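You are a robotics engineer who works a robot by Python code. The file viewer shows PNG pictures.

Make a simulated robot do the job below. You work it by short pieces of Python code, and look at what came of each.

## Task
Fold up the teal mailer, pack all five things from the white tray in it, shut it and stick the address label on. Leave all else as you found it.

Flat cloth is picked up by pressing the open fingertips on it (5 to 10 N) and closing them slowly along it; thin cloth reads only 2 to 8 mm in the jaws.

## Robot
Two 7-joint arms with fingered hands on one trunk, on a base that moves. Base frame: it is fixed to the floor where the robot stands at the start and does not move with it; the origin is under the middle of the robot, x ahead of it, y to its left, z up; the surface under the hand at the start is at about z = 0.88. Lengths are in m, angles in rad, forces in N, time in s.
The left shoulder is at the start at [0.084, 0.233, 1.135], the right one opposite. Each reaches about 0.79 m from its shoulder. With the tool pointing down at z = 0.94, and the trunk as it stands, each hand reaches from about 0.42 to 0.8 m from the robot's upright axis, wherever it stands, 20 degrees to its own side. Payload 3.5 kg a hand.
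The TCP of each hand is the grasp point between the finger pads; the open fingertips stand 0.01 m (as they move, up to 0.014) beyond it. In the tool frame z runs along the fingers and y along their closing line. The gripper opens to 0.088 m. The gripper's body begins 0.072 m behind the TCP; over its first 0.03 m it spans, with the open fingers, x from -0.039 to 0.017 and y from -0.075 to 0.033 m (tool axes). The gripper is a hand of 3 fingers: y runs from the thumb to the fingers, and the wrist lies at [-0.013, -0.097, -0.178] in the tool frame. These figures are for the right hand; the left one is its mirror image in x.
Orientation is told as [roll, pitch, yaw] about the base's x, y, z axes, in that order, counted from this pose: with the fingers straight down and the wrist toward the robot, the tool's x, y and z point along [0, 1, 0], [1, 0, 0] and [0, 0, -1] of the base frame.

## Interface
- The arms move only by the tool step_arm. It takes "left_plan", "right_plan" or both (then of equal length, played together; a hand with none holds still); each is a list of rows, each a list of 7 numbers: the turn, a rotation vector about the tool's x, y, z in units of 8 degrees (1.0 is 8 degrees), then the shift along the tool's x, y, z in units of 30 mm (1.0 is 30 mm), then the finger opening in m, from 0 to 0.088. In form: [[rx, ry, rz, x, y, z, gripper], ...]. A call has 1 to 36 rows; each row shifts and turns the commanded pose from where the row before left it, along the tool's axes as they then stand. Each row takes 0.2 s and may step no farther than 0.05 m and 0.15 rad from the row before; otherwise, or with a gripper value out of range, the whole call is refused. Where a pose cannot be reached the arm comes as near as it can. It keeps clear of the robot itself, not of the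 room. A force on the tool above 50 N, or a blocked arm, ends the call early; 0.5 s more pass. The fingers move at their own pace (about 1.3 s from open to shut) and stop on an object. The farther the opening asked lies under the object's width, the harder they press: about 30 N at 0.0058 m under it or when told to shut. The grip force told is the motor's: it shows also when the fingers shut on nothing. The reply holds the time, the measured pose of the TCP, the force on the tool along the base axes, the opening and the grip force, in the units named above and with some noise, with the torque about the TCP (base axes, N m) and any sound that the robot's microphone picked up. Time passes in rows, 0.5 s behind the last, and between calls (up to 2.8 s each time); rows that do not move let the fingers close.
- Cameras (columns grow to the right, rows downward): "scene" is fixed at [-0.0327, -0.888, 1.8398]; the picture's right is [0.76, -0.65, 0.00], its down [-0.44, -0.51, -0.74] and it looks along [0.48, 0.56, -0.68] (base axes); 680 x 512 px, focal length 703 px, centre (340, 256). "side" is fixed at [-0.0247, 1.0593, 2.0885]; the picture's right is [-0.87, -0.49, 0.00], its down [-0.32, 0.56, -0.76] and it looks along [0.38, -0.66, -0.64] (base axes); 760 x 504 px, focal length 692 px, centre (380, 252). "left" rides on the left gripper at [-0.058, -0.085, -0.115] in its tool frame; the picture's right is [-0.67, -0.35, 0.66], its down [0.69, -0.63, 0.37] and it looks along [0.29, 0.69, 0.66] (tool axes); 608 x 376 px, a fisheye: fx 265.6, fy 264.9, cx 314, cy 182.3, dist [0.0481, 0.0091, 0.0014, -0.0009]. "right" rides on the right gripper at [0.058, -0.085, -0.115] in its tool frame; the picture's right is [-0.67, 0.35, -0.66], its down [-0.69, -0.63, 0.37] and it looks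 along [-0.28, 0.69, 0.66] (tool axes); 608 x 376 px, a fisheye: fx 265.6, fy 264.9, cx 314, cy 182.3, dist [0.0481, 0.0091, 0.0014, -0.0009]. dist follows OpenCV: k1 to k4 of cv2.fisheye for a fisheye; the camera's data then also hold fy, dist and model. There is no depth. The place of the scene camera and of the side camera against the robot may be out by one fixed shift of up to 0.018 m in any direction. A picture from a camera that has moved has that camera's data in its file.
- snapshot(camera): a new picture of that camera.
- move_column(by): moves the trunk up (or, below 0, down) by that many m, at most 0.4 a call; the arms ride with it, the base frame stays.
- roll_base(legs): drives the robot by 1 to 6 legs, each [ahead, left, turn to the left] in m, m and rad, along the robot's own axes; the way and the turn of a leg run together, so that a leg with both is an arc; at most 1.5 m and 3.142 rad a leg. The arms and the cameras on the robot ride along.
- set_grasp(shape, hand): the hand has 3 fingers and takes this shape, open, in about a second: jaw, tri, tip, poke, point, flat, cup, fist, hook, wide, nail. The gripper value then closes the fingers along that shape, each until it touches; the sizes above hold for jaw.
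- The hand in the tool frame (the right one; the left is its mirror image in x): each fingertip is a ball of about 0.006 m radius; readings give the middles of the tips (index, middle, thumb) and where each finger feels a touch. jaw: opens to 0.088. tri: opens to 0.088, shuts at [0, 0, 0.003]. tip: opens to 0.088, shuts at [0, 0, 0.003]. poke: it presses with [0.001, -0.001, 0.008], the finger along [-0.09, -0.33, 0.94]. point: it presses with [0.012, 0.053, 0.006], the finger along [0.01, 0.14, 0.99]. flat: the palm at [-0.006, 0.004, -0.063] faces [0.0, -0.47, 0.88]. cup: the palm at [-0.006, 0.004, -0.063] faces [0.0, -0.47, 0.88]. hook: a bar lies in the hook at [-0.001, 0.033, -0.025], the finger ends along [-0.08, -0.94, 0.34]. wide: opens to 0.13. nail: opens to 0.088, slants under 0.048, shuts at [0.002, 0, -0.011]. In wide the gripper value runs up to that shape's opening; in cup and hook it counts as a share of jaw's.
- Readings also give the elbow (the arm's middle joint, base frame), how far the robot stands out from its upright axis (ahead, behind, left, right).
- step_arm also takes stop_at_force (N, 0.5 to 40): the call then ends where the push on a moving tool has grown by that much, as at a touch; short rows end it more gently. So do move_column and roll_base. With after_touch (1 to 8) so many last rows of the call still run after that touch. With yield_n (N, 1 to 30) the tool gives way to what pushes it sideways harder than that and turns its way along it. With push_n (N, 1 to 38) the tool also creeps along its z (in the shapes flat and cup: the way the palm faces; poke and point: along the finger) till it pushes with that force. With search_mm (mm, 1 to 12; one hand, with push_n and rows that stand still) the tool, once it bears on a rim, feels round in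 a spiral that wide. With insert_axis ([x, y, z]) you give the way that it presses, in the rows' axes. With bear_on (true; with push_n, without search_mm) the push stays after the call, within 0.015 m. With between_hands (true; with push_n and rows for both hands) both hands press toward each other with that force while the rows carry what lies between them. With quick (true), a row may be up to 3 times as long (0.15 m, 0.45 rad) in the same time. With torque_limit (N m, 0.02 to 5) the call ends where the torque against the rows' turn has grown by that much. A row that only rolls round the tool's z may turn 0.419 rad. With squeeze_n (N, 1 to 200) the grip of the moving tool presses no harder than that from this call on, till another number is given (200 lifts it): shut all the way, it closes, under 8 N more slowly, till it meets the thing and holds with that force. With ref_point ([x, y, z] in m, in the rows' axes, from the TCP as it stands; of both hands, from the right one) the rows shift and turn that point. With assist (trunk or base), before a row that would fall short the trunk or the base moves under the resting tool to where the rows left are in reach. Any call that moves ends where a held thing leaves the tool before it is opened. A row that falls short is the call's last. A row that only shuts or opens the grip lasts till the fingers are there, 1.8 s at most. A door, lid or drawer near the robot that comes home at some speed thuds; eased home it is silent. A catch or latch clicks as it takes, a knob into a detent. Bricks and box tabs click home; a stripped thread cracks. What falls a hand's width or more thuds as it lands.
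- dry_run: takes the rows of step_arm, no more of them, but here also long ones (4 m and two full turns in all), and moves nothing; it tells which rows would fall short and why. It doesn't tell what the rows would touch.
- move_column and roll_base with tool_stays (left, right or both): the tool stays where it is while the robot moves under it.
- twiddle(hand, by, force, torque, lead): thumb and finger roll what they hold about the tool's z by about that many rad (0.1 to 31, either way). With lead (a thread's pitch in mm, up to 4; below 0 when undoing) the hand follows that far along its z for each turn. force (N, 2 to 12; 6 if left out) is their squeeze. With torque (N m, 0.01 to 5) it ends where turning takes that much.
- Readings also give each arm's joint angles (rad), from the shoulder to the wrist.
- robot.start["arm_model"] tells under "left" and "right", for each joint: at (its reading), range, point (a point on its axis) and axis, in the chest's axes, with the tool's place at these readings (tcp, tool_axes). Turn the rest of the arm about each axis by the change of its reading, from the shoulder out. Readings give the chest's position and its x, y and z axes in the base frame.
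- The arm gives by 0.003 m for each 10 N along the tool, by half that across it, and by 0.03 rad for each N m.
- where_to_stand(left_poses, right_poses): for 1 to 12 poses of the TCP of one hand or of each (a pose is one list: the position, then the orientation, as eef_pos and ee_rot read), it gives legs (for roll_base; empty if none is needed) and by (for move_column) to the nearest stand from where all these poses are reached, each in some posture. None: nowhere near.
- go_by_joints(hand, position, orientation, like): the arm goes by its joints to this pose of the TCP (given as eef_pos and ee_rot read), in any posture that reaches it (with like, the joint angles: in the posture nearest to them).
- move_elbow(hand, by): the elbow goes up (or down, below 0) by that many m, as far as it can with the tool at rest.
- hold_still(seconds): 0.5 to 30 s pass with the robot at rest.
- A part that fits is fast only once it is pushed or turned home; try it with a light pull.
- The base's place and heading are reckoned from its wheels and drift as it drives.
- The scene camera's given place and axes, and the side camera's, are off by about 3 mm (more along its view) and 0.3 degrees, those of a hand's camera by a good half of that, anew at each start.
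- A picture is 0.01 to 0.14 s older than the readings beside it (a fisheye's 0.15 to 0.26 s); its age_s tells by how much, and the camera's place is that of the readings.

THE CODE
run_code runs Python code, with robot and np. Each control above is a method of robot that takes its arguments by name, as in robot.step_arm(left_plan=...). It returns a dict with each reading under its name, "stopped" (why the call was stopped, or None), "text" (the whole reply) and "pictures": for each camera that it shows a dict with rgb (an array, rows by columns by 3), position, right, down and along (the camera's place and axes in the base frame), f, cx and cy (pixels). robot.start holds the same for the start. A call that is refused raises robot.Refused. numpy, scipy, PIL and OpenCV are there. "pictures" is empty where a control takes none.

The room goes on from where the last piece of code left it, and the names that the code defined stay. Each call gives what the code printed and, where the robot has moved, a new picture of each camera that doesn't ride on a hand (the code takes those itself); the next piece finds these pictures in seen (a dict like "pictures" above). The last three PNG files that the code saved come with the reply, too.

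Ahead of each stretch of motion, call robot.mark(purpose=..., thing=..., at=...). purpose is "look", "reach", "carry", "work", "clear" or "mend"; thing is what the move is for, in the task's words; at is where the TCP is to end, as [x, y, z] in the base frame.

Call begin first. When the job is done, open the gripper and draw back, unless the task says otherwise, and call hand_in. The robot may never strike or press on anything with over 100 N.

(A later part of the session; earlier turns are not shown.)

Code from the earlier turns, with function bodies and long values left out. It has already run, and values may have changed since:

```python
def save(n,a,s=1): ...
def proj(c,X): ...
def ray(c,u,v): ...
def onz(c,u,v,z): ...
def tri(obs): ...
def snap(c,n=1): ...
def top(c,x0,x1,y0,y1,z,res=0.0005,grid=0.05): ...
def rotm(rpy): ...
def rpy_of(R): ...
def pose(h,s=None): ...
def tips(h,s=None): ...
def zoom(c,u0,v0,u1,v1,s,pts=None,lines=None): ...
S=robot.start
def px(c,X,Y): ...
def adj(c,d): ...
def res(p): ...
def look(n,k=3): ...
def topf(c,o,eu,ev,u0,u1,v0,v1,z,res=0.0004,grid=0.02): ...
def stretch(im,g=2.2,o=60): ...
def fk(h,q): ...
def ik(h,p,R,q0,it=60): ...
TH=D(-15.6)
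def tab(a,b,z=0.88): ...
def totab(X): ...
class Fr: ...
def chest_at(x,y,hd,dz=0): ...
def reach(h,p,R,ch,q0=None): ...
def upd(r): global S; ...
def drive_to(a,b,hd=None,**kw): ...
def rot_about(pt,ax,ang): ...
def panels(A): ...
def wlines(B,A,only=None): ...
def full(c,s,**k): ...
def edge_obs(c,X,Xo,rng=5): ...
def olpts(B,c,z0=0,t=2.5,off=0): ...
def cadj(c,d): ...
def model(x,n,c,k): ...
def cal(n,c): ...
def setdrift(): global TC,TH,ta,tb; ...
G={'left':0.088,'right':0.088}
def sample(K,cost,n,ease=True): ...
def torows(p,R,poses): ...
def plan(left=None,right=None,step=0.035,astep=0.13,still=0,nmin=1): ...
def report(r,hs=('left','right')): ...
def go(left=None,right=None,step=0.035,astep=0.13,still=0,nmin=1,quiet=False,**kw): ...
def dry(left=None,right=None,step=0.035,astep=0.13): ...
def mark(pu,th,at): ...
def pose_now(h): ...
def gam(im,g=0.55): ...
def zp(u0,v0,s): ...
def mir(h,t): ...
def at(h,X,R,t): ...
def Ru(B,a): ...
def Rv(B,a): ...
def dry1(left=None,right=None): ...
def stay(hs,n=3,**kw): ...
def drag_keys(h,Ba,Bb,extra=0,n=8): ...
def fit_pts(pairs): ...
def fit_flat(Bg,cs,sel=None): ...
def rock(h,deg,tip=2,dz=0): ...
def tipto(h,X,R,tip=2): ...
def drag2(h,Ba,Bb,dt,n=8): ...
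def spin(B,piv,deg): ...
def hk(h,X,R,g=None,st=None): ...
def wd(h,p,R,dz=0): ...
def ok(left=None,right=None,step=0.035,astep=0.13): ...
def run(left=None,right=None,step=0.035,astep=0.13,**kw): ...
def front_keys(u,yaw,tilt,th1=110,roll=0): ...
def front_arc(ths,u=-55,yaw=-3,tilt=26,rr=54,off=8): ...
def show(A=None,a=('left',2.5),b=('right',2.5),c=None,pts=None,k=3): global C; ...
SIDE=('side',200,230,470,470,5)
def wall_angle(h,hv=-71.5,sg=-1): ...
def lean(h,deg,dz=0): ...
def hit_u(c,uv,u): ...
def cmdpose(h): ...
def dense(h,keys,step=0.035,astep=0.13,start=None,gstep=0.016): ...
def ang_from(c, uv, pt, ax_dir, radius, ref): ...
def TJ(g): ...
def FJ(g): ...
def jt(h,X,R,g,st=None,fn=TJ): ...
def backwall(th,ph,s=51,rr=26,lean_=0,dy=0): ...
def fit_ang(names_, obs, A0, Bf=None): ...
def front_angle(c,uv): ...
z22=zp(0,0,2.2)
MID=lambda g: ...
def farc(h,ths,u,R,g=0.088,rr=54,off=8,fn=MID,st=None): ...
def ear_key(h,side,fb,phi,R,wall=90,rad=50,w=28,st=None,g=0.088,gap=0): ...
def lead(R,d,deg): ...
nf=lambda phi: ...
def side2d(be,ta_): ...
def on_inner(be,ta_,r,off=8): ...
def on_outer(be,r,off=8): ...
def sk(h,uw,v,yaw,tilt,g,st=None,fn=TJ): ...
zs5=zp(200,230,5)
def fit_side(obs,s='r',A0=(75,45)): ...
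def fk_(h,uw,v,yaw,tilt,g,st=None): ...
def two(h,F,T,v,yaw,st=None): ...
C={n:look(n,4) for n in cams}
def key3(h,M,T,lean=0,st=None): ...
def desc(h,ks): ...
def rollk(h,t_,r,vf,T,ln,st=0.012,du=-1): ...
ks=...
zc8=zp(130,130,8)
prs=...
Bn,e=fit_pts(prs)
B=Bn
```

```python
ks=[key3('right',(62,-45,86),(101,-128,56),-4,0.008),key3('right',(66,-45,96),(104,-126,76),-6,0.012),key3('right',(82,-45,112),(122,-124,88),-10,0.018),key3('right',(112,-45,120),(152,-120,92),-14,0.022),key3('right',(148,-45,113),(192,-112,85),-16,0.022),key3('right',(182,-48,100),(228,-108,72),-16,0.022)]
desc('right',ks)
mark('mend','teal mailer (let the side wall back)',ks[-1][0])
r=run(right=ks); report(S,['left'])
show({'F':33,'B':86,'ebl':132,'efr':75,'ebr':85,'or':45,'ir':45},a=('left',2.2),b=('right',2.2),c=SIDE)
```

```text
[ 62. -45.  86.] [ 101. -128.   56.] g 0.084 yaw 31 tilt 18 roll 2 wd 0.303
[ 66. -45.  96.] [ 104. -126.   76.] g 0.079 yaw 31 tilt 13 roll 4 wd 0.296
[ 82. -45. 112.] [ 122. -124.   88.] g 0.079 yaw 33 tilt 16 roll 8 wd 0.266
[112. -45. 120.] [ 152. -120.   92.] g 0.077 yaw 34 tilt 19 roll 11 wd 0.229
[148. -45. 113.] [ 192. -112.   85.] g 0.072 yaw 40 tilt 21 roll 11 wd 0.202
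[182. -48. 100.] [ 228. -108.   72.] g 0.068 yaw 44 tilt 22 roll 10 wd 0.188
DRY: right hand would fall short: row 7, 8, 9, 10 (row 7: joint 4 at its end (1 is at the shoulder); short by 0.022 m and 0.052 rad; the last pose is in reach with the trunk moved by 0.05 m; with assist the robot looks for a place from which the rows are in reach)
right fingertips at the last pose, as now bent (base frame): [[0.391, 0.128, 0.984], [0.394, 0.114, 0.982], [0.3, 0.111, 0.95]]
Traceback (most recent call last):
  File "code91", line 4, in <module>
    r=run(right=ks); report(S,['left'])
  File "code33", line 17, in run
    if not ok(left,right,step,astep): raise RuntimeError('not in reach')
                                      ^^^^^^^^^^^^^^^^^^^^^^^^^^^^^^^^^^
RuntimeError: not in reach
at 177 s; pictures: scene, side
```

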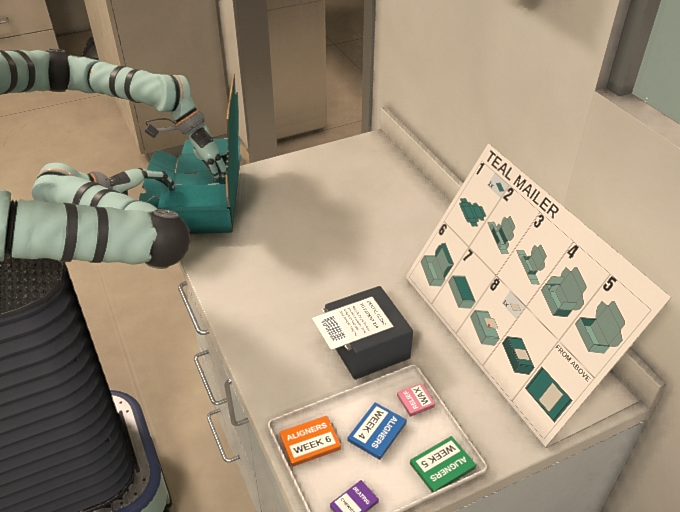

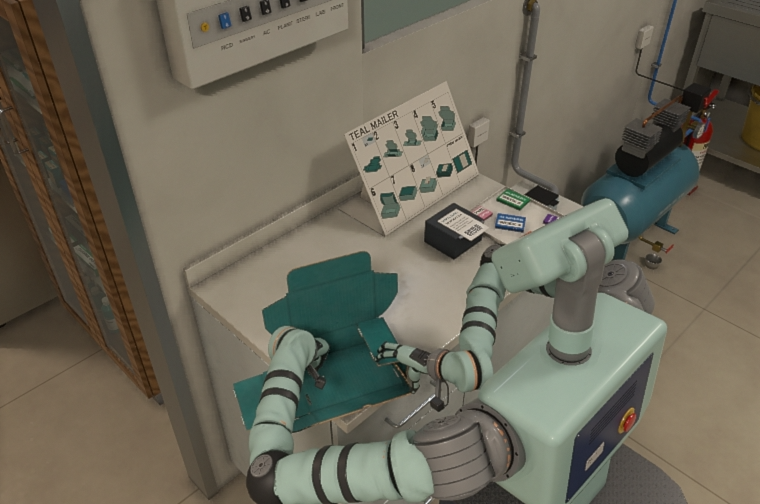

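```python
ks=[key3('right',(62,-45,86),(101,-128,56),-4,0.008),key3('right',(66,-45,96),(110,-123,76),-4,0.012),key3('right',(82,-45,112),(138,-110,88),-4,0.018),key3('right',(112,-45,120),(180,-92,88),-4,0.022),key3('right',(148,-45,113),(222,-72,78),-2,0.022),key3('right',(182,-48,100),(255,-66,66),0,0.022)]
desc('right',ks)
mark('mend','teal mailer (let the side wall back)',ks[-1][0])
r=run(right=ks); report(S,['left'])
show({'F':33,'B':86,'ebl':132,'efr':75,'ebr':85,'or':45,'ir':45},a=('left',2.2),b=('right',2.2),c=SIDE)
```

```text
[ 62. -45.  86.] [ 101. -128.   56.] g 0.084 yaw 31 tilt 18 roll 2 wd 0.303
[ 66. -45.  96.] [ 110. -123.   76.] g 0.079 yaw 35 tilt 13 roll 2 wd 0.292
[ 82. -45. 112.] [ 138. -110.   88.] g 0.077 yaw 47 tilt 16 roll 1 wd 0.258
[112. -45. 120.] [180. -92.  88.] g 0.076 yaw 62 tilt 21 roll 0 wd 0.226
[148. -45. 113.] [222. -72.  78.] g 0.074 yaw 77 tilt 24 roll -2 wd 0.230
[182. -48. 100.] [255. -66.  66.] g 0.070 yaw 83 tilt 24 roll -3 wd 0.237
DRY: right hand would fall short: row 8, 9, 10, 11, 12 (row 8: joint 4 at its end (1 is at the shoulder); short by 0.008 m and 0.052 rad; another posture of the arm reaches the last pose; with assist the robot looks for a place from which the rows are in reach)
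right fingertips at the last pose, as now bent (base frame): [[0.382, 0.126, 0.981], [0.392, 0.116, 0.982], [0.322, 0.057, 0.944]]
Traceback (most recent call last):
  File "code92", line 4, in <module>
    r=run(right=ks); report(S,['left'])
  File "code33", line 17, in run
    if not ok(left,right,step,astep): raise RuntimeError('not in reach')
                                      ^^^^^^^^^^^^^^^^^^^^^^^^^^^^^^^^^^
RuntimeError: not in reach
at 177 s; pictures: scene, side
```

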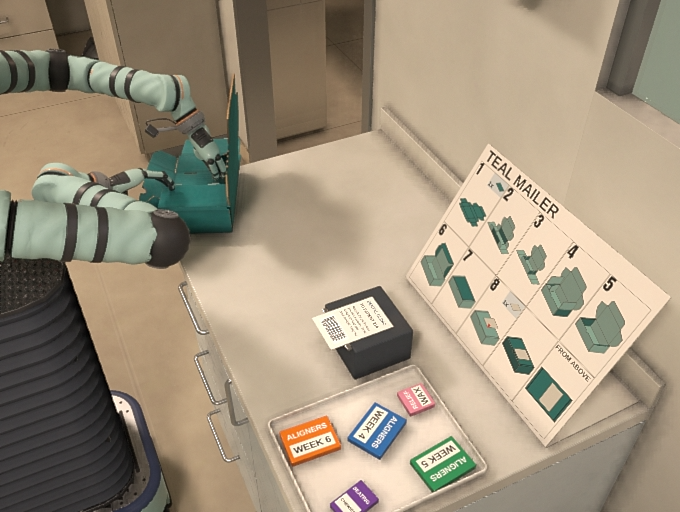

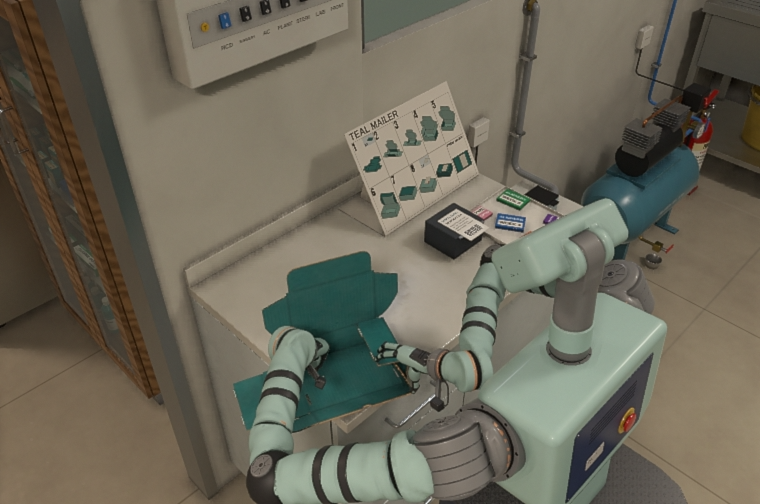

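```python
ks=[key3('right',(62,-45,86),(101,-128,56),-4,0.008),key3('right',(66,-45,96),(116,-119,76),-3,0.012),key3('right',(82,-44,112),(152,-92,84),-2,0.018),key3('right',(112,-42,120),(186,-62,80),0,0.022),key3('right',(148,-42,113),(214,-50,66),0,0.022),key3('right',(182,-46,100),(244,-56,54),0,0.022)]
desc('right',ks)
mark('mend','teal mailer (let the side wall back)',ks[-1][0])
r=run(right=ks); report(S,['left'])
show({'F':33,'B':86,'ebl':132,'efr':75,'ebr':85,'or':45,'ir':45},a=('left',2.2),b=('right',2.2),c=SIDE)
```

```text
[ 62. -45.  86.] [ 101. -128.   56.] g 0.084 yaw 31 tilt 18 roll 2 wd 0.303
[ 66. -45.  96.] [ 116. -119.   76.] g 0.079 yaw 40 tilt 13 roll 1 wd 0.287
[ 82. -44. 112.] [152. -92.  84.] g 0.077 yaw 62 tilt 18 roll -1 wd 0.253
[112. -42. 120.] [186. -62.  80.] g 0.074 yaw 82 tilt 27 roll -3 wd 0.257
[148. -42. 113.] [214. -50.  66.] g 0.069 yaw 91 tilt 35 roll -4 wd 0.278
[182. -46. 100.] [244. -56.  54.] g 0.065 yaw 89 tilt 36 roll -5 wd 0.270
right tcp [216.5 -57.4  79.7] yaw 89.8 tilt 36.0 roll -5.7 F [ 0.5 -0.2  1.2] g 0.0646 0.1 tips [[182.3, -62.4, 100.1], [184.9, -48.2, 100.9], [246.2, -57.2, 54.0]]
  | left_touch: [[-0.005, -0.0001, 0.002], [0.0113, 0.0002, 0.0009], [-0.0011, -0.0032, 0.0017]]
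  | right_touch: [[0.0062, 0.0417, 0.0088], -, -]
  | right joints allow a turn about the tool's z of: [0.349, -3.665]
left tcp [-65.7  28.9  18.1] yaw -52.3 tilt -0.3 roll 13.5 F [-0.5 -0.   2.4] g 0.0021 30.0 tips [[-60.5, 27.3, 14.8], [-69.6, 39.2, 20.2], [-70.2, 25.0, 17.4]]
  | left_touch: [[-0.005, -0.0001, 0.002], [0.0113, 0.0002, 0.0009], [-0.0011, -0.0032, 0.0017]]
  | right_touch: [[0.0062, 0.0417, 0.0088], -, -]
  | right joints allow a turn about the tool's z of: [0.349, -3.665]
at 180 s; pictures: scene, side, a.png, b.png, c.png
```

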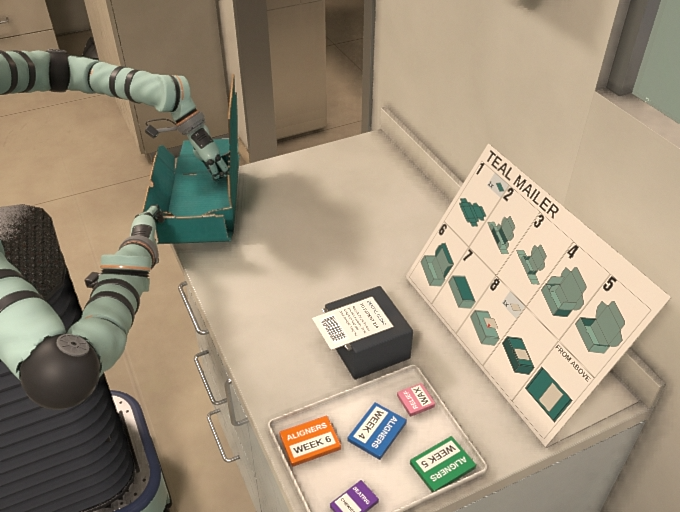

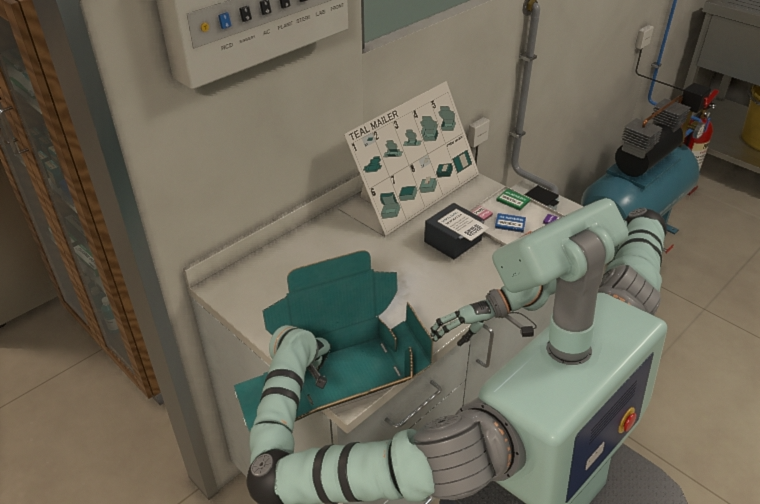

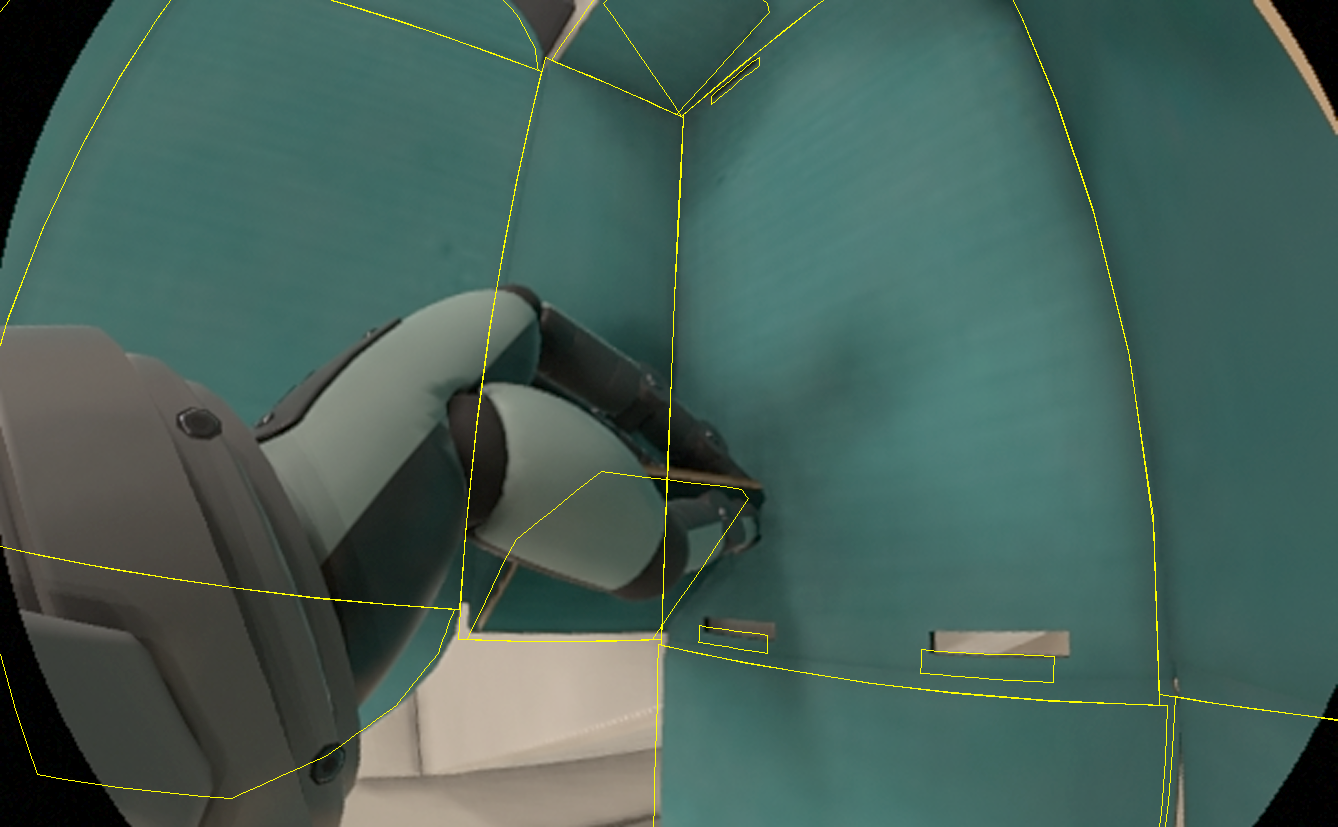

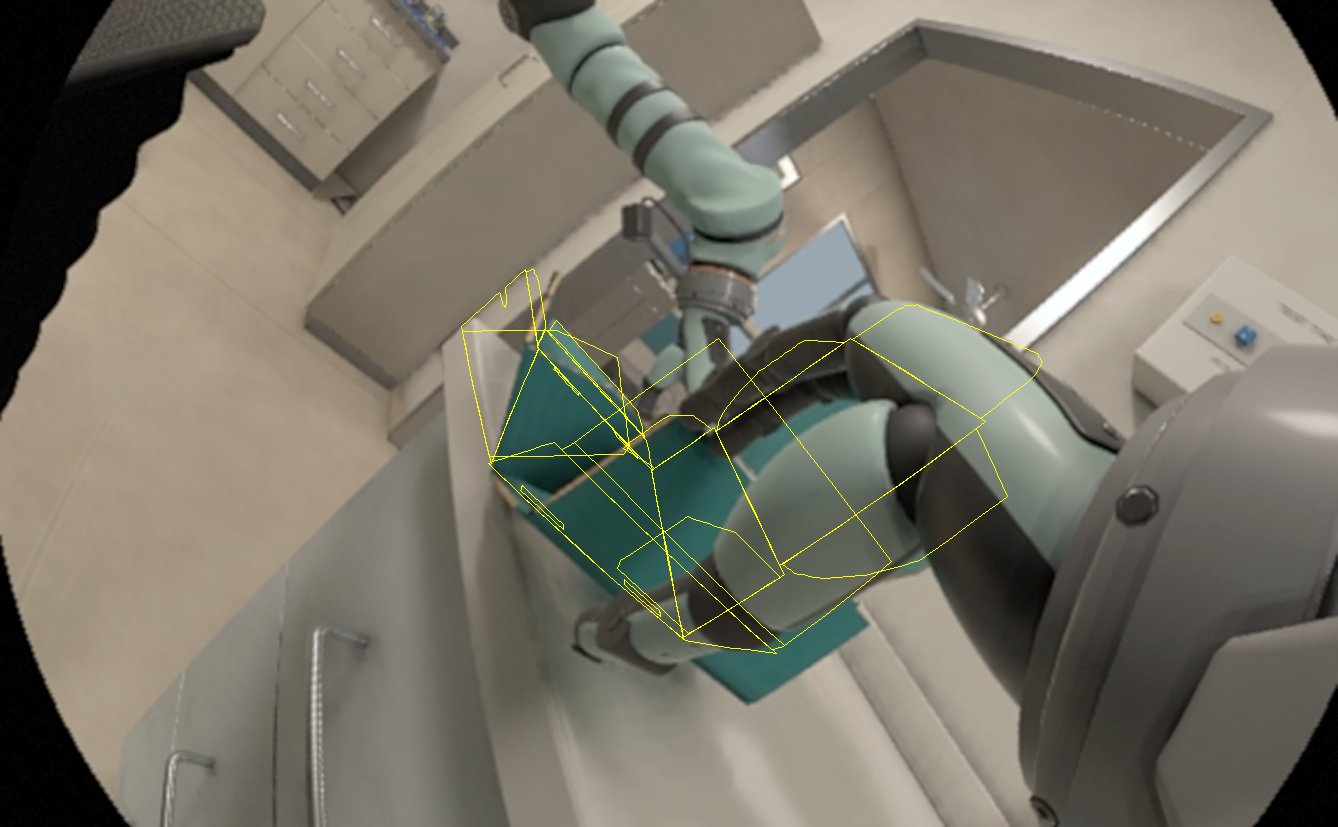

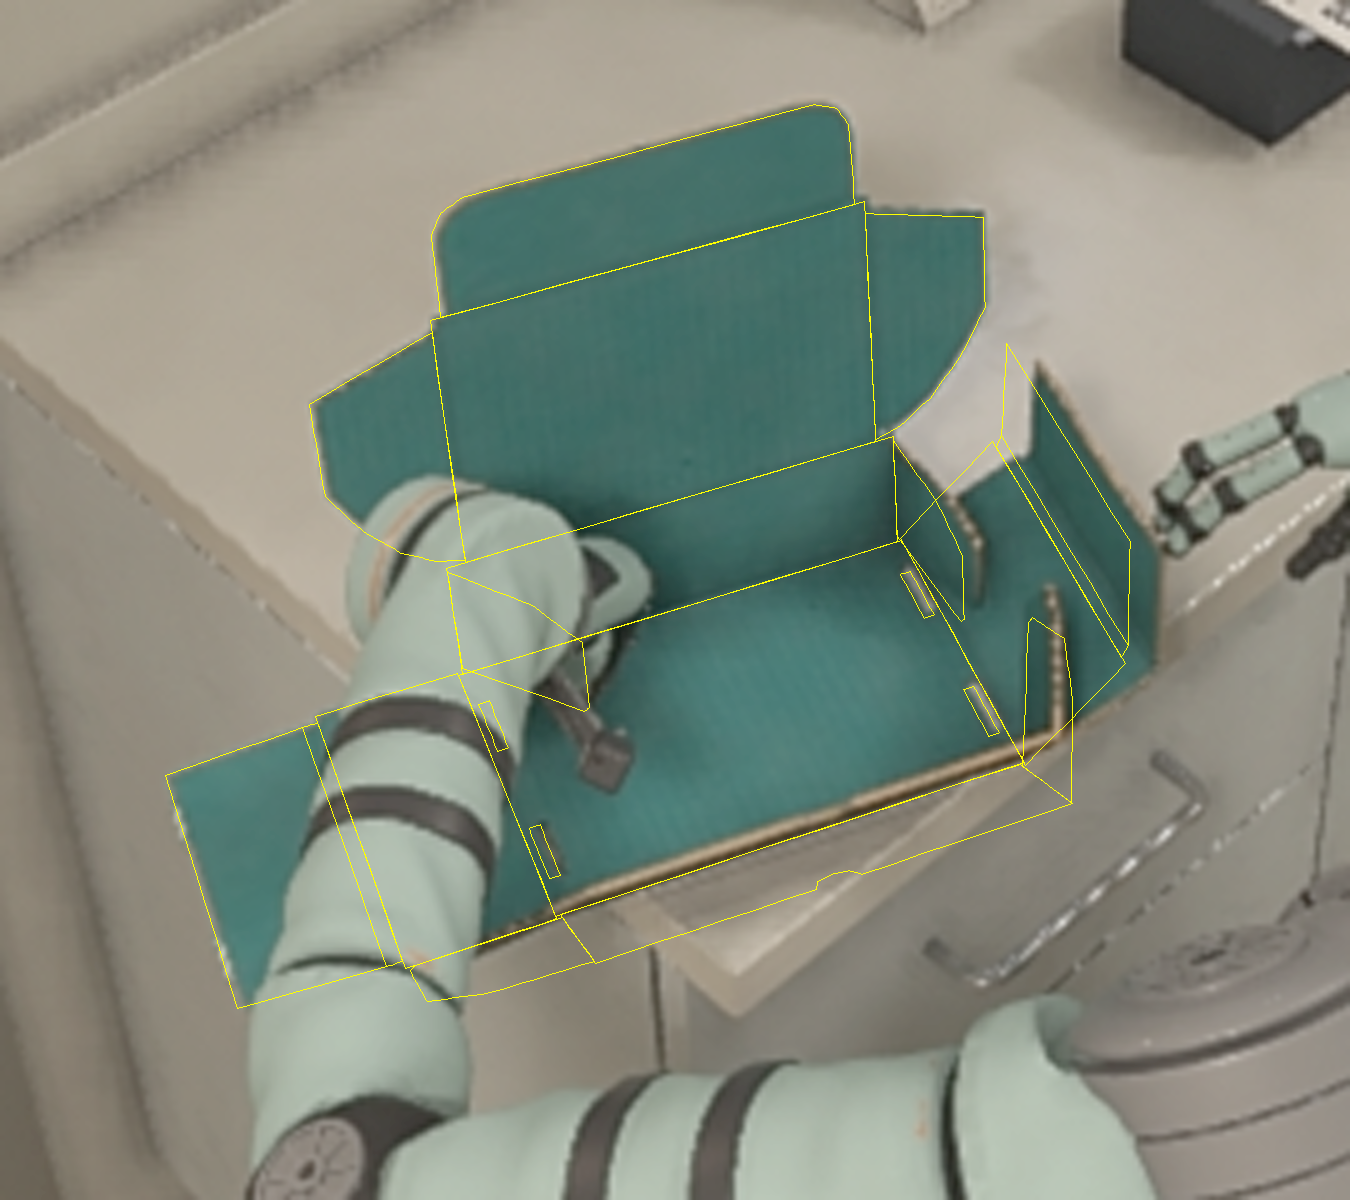

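```python
prs=[((-102,37.5),onz(C['left'],*z22(739,628),0.882)),((-102,-37.5),onz(C['left'],*z22(1000,643),0.882)),((102,37.5),onz(C['side'],*zs5(918,592),0.882)),((102,-37.5),onz(C['side'],*zs5(986,708),0.882))]
Bn,e=fit_pts(prs); print(e,totab(Bn.o),np.degrees(Bn.hd-TH),B.inv(Bn.o).round(1),np.degrees(Bn.hd-B.hd))
B=Bn; print(front_angle(C['side'],zs5(750,838)),front_angle(C['left'],z22(1295,55)))
piv=B.p(-106,71.5,0); R80=B.R(82)
ks=[jt('right',B.p(197,-52,108),B.R(90,33),0.068,0.015,fn=FJ),jt('right',B.p(192,-100,85),B.R(92,20),0.08,0.03,fn=FJ),jt('right',B.p(140,-126,48),B.R(90,6),0.088,0.03,fn=MID),jt('right',B.p(85,-126,37),R80,0.088,0.03,fn=MID)]
kp=[jt('right',spin(B,piv,d_).p(82,-104,37),B.R(82),0.088,0.014,fn=MID) for d_ in (0,5,10,15,20)]
for k in ks+kp: print(round(wd('right',k[0],k[1]),3),end=' ')
print(ok(right=ks+kp))
```

```text
0.0010040672474724843 [0.0919 0.0973 0.88  ] -21.321352933007113 [ 3.  -0.5  0. ] 1.2133188980453173
(np.float64(0.8199581902990866), np.float64(59.75)) (np.float64(5.207639856095114), np.float64(60.75))
0.278 0.236 0.234 0.269 0.283 0.283 0.286 0.293 0.303 True
at 180 s; pictures: scene, side
```

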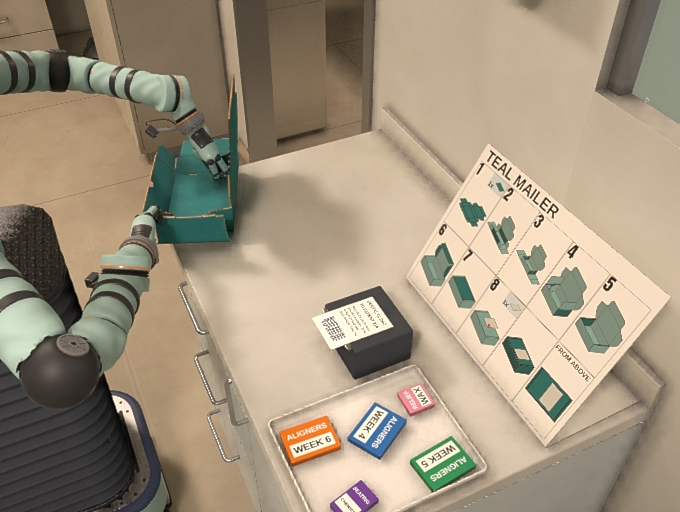

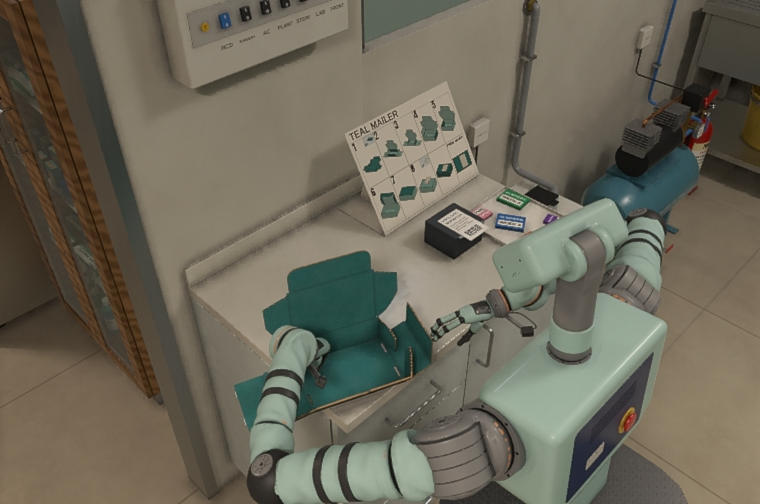

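```python
mark('reach','teal mailer (front wall)',ks[-1][0])
r=run(right=ks); report(S,['left'])
show({'F':60,'B':86,'ebl':132,'efr':68,'ebr':75,'or':41,'ir':48},a=('left',2.2),b=('right',2.2),c=SIDE)
```

```text
right tcp [ 133.9 -138.8   39.2] yaw 81.7 tilt -0.1 roll 0.4 F [-0.2 -0.3  0.9] g 0.0824 0.0 tips [[85.0, -137.1, 35.9], [85.7, -121.8, 35.9], [183.8, -145.8, 38.2]]
  | left_touch: [[-0.0053, -0.0003, 0.0012], [0.011, 0.0007, 0.0018], [-0.0006, -0.0031, 0.0028]]
  | right joints allow a turn about the tool's z of: [0.873, -3.665]
left tcp [-69.9  30.   17. ] yaw -53.4 tilt -0.3 roll 13.3 F [ 0.4 -0.2  2. ] g 0.0023 30.0 tips [[-64.7, 28.3, 13.8], [-73.6, 40.4, 19.1], [-74.4, 26.2, 16.3]]
  | left_touch: [[-0.0053, -0.0003, 0.0012], [0.011, 0.0007, 0.0018], [-0.0006, -0.0031, 0.0028]]
  | right joints allow a turn about the tool's z of: [0.873, -3.665]
at 183 s; pictures: scene, side, a.png, b.png, c.png
```

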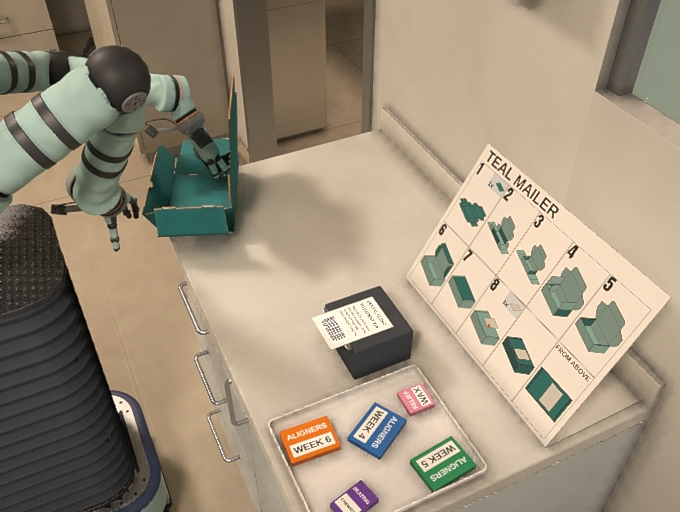

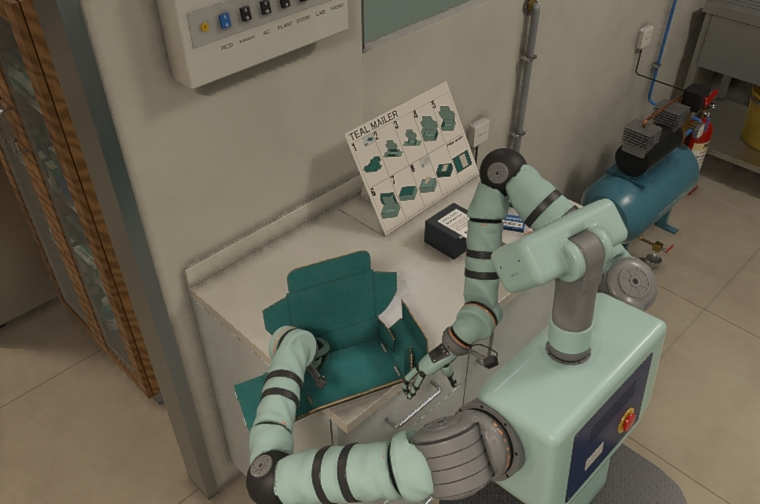

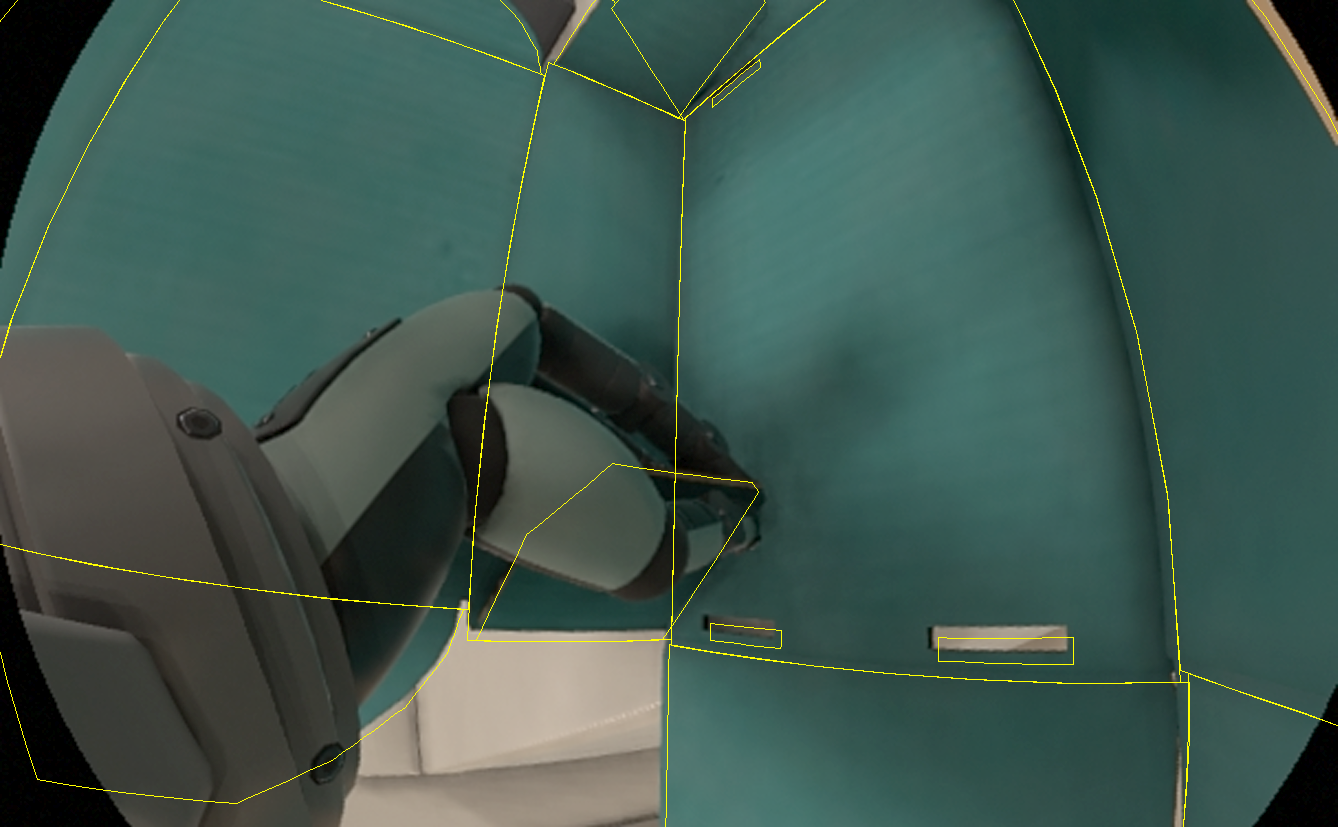

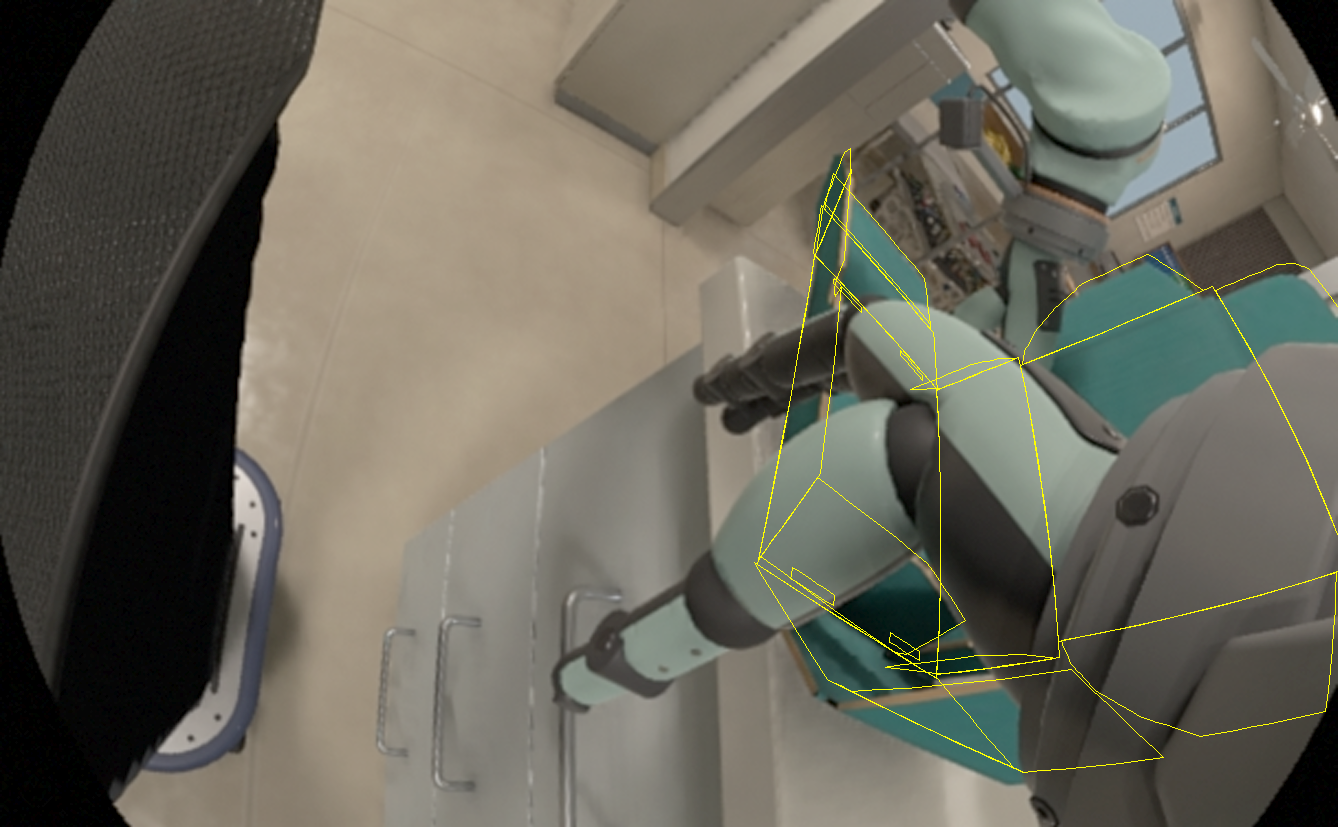

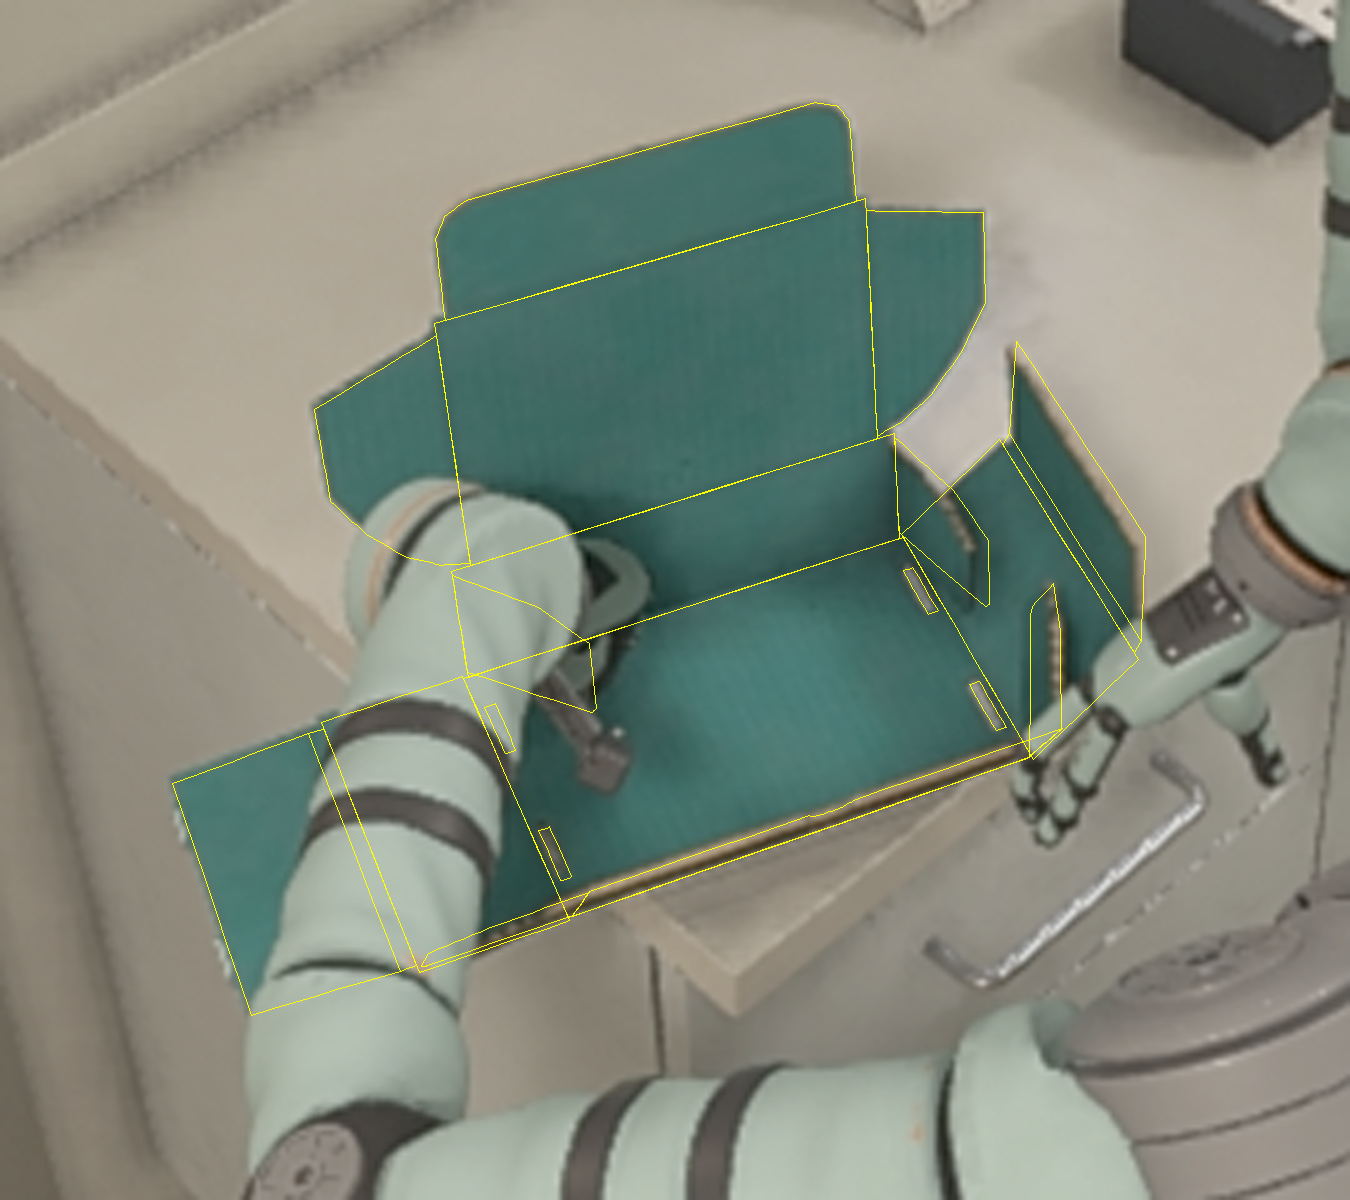

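```python
mark('carry','teal mailer (turn it square to the table)',kp[-1][0])
r=run(right=kp,still=2)
B=spin(B,piv,20); report(S)
show({'F':72,'B':86,'ebl':112,'efr':70,'ebr':78,'or':41,'ir':50},a=('left',2.2),b=('scene',120,120,290,270,7),c=SIDE)
```

```text
right tcp [178.3 -47.3  37.9] yaw 81.9 tilt -0.1 roll -0.1 F [ 0.6 -0.6 -1.4] g 0.0824 0.2 tips [[129.5, -45.7, 34.6], [130.1, -30.4, 34.8], [228.3, -54.0, 36.9]]
  | left_mean force: [0.66, 0.2, 2.31]
  | left_touch: [[-0.0051, -0.0004, 0.0014], [0.0112, -0.001, -0.0003], [-0.0003, -0.003, 0.0026]]
  | right_mean force: [-0.25, 0.19, -0.02]
  | right_touch: [-, [-0.015, 0.0565, -0.0242], -]
  | right joints allow a turn about the tool's z of: [1.222, -5.236]
left tcp [-86.3  20.4  16.7] yaw -73.3 tilt -0.3 roll 13.3 F [-0.  -0.9  1.8] g 0.0024 30.3 tips [[-82.0, 17.0, 13.5], [-87.8, 31.7, 19.1], [-93.2, 17.4, 14.9]]
right tcp [ 120.6 -137.4   37.9] yaw 61.9 tilt -0.1 roll -0.1 F [ 0.3 -0.7 -1.4] g 0.0824 0.2 tips [[75.2, -119.2, 34.6], [81.0, -105.1, 34.8], [165.2, -160.8, 36.9]]
  | left_mean force: [0.66, 0.2, 2.31]
  | left_touch: [[-0.0051, -0.0004, 0.0014], [0.0112, -0.001, -0.0003], [-0.0003, -0.003, 0.0026]]
  | right_mean force: [-0.25, 0.19, -0.02]
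  | right_touch: [-, [-0.015, 0.0565, -0.0242], -]
  | right joints allow a turn about the tool's z of: [1.222, -5.236]
at 186 s; pictures: scene, side, a.png, b.png, c.png
```

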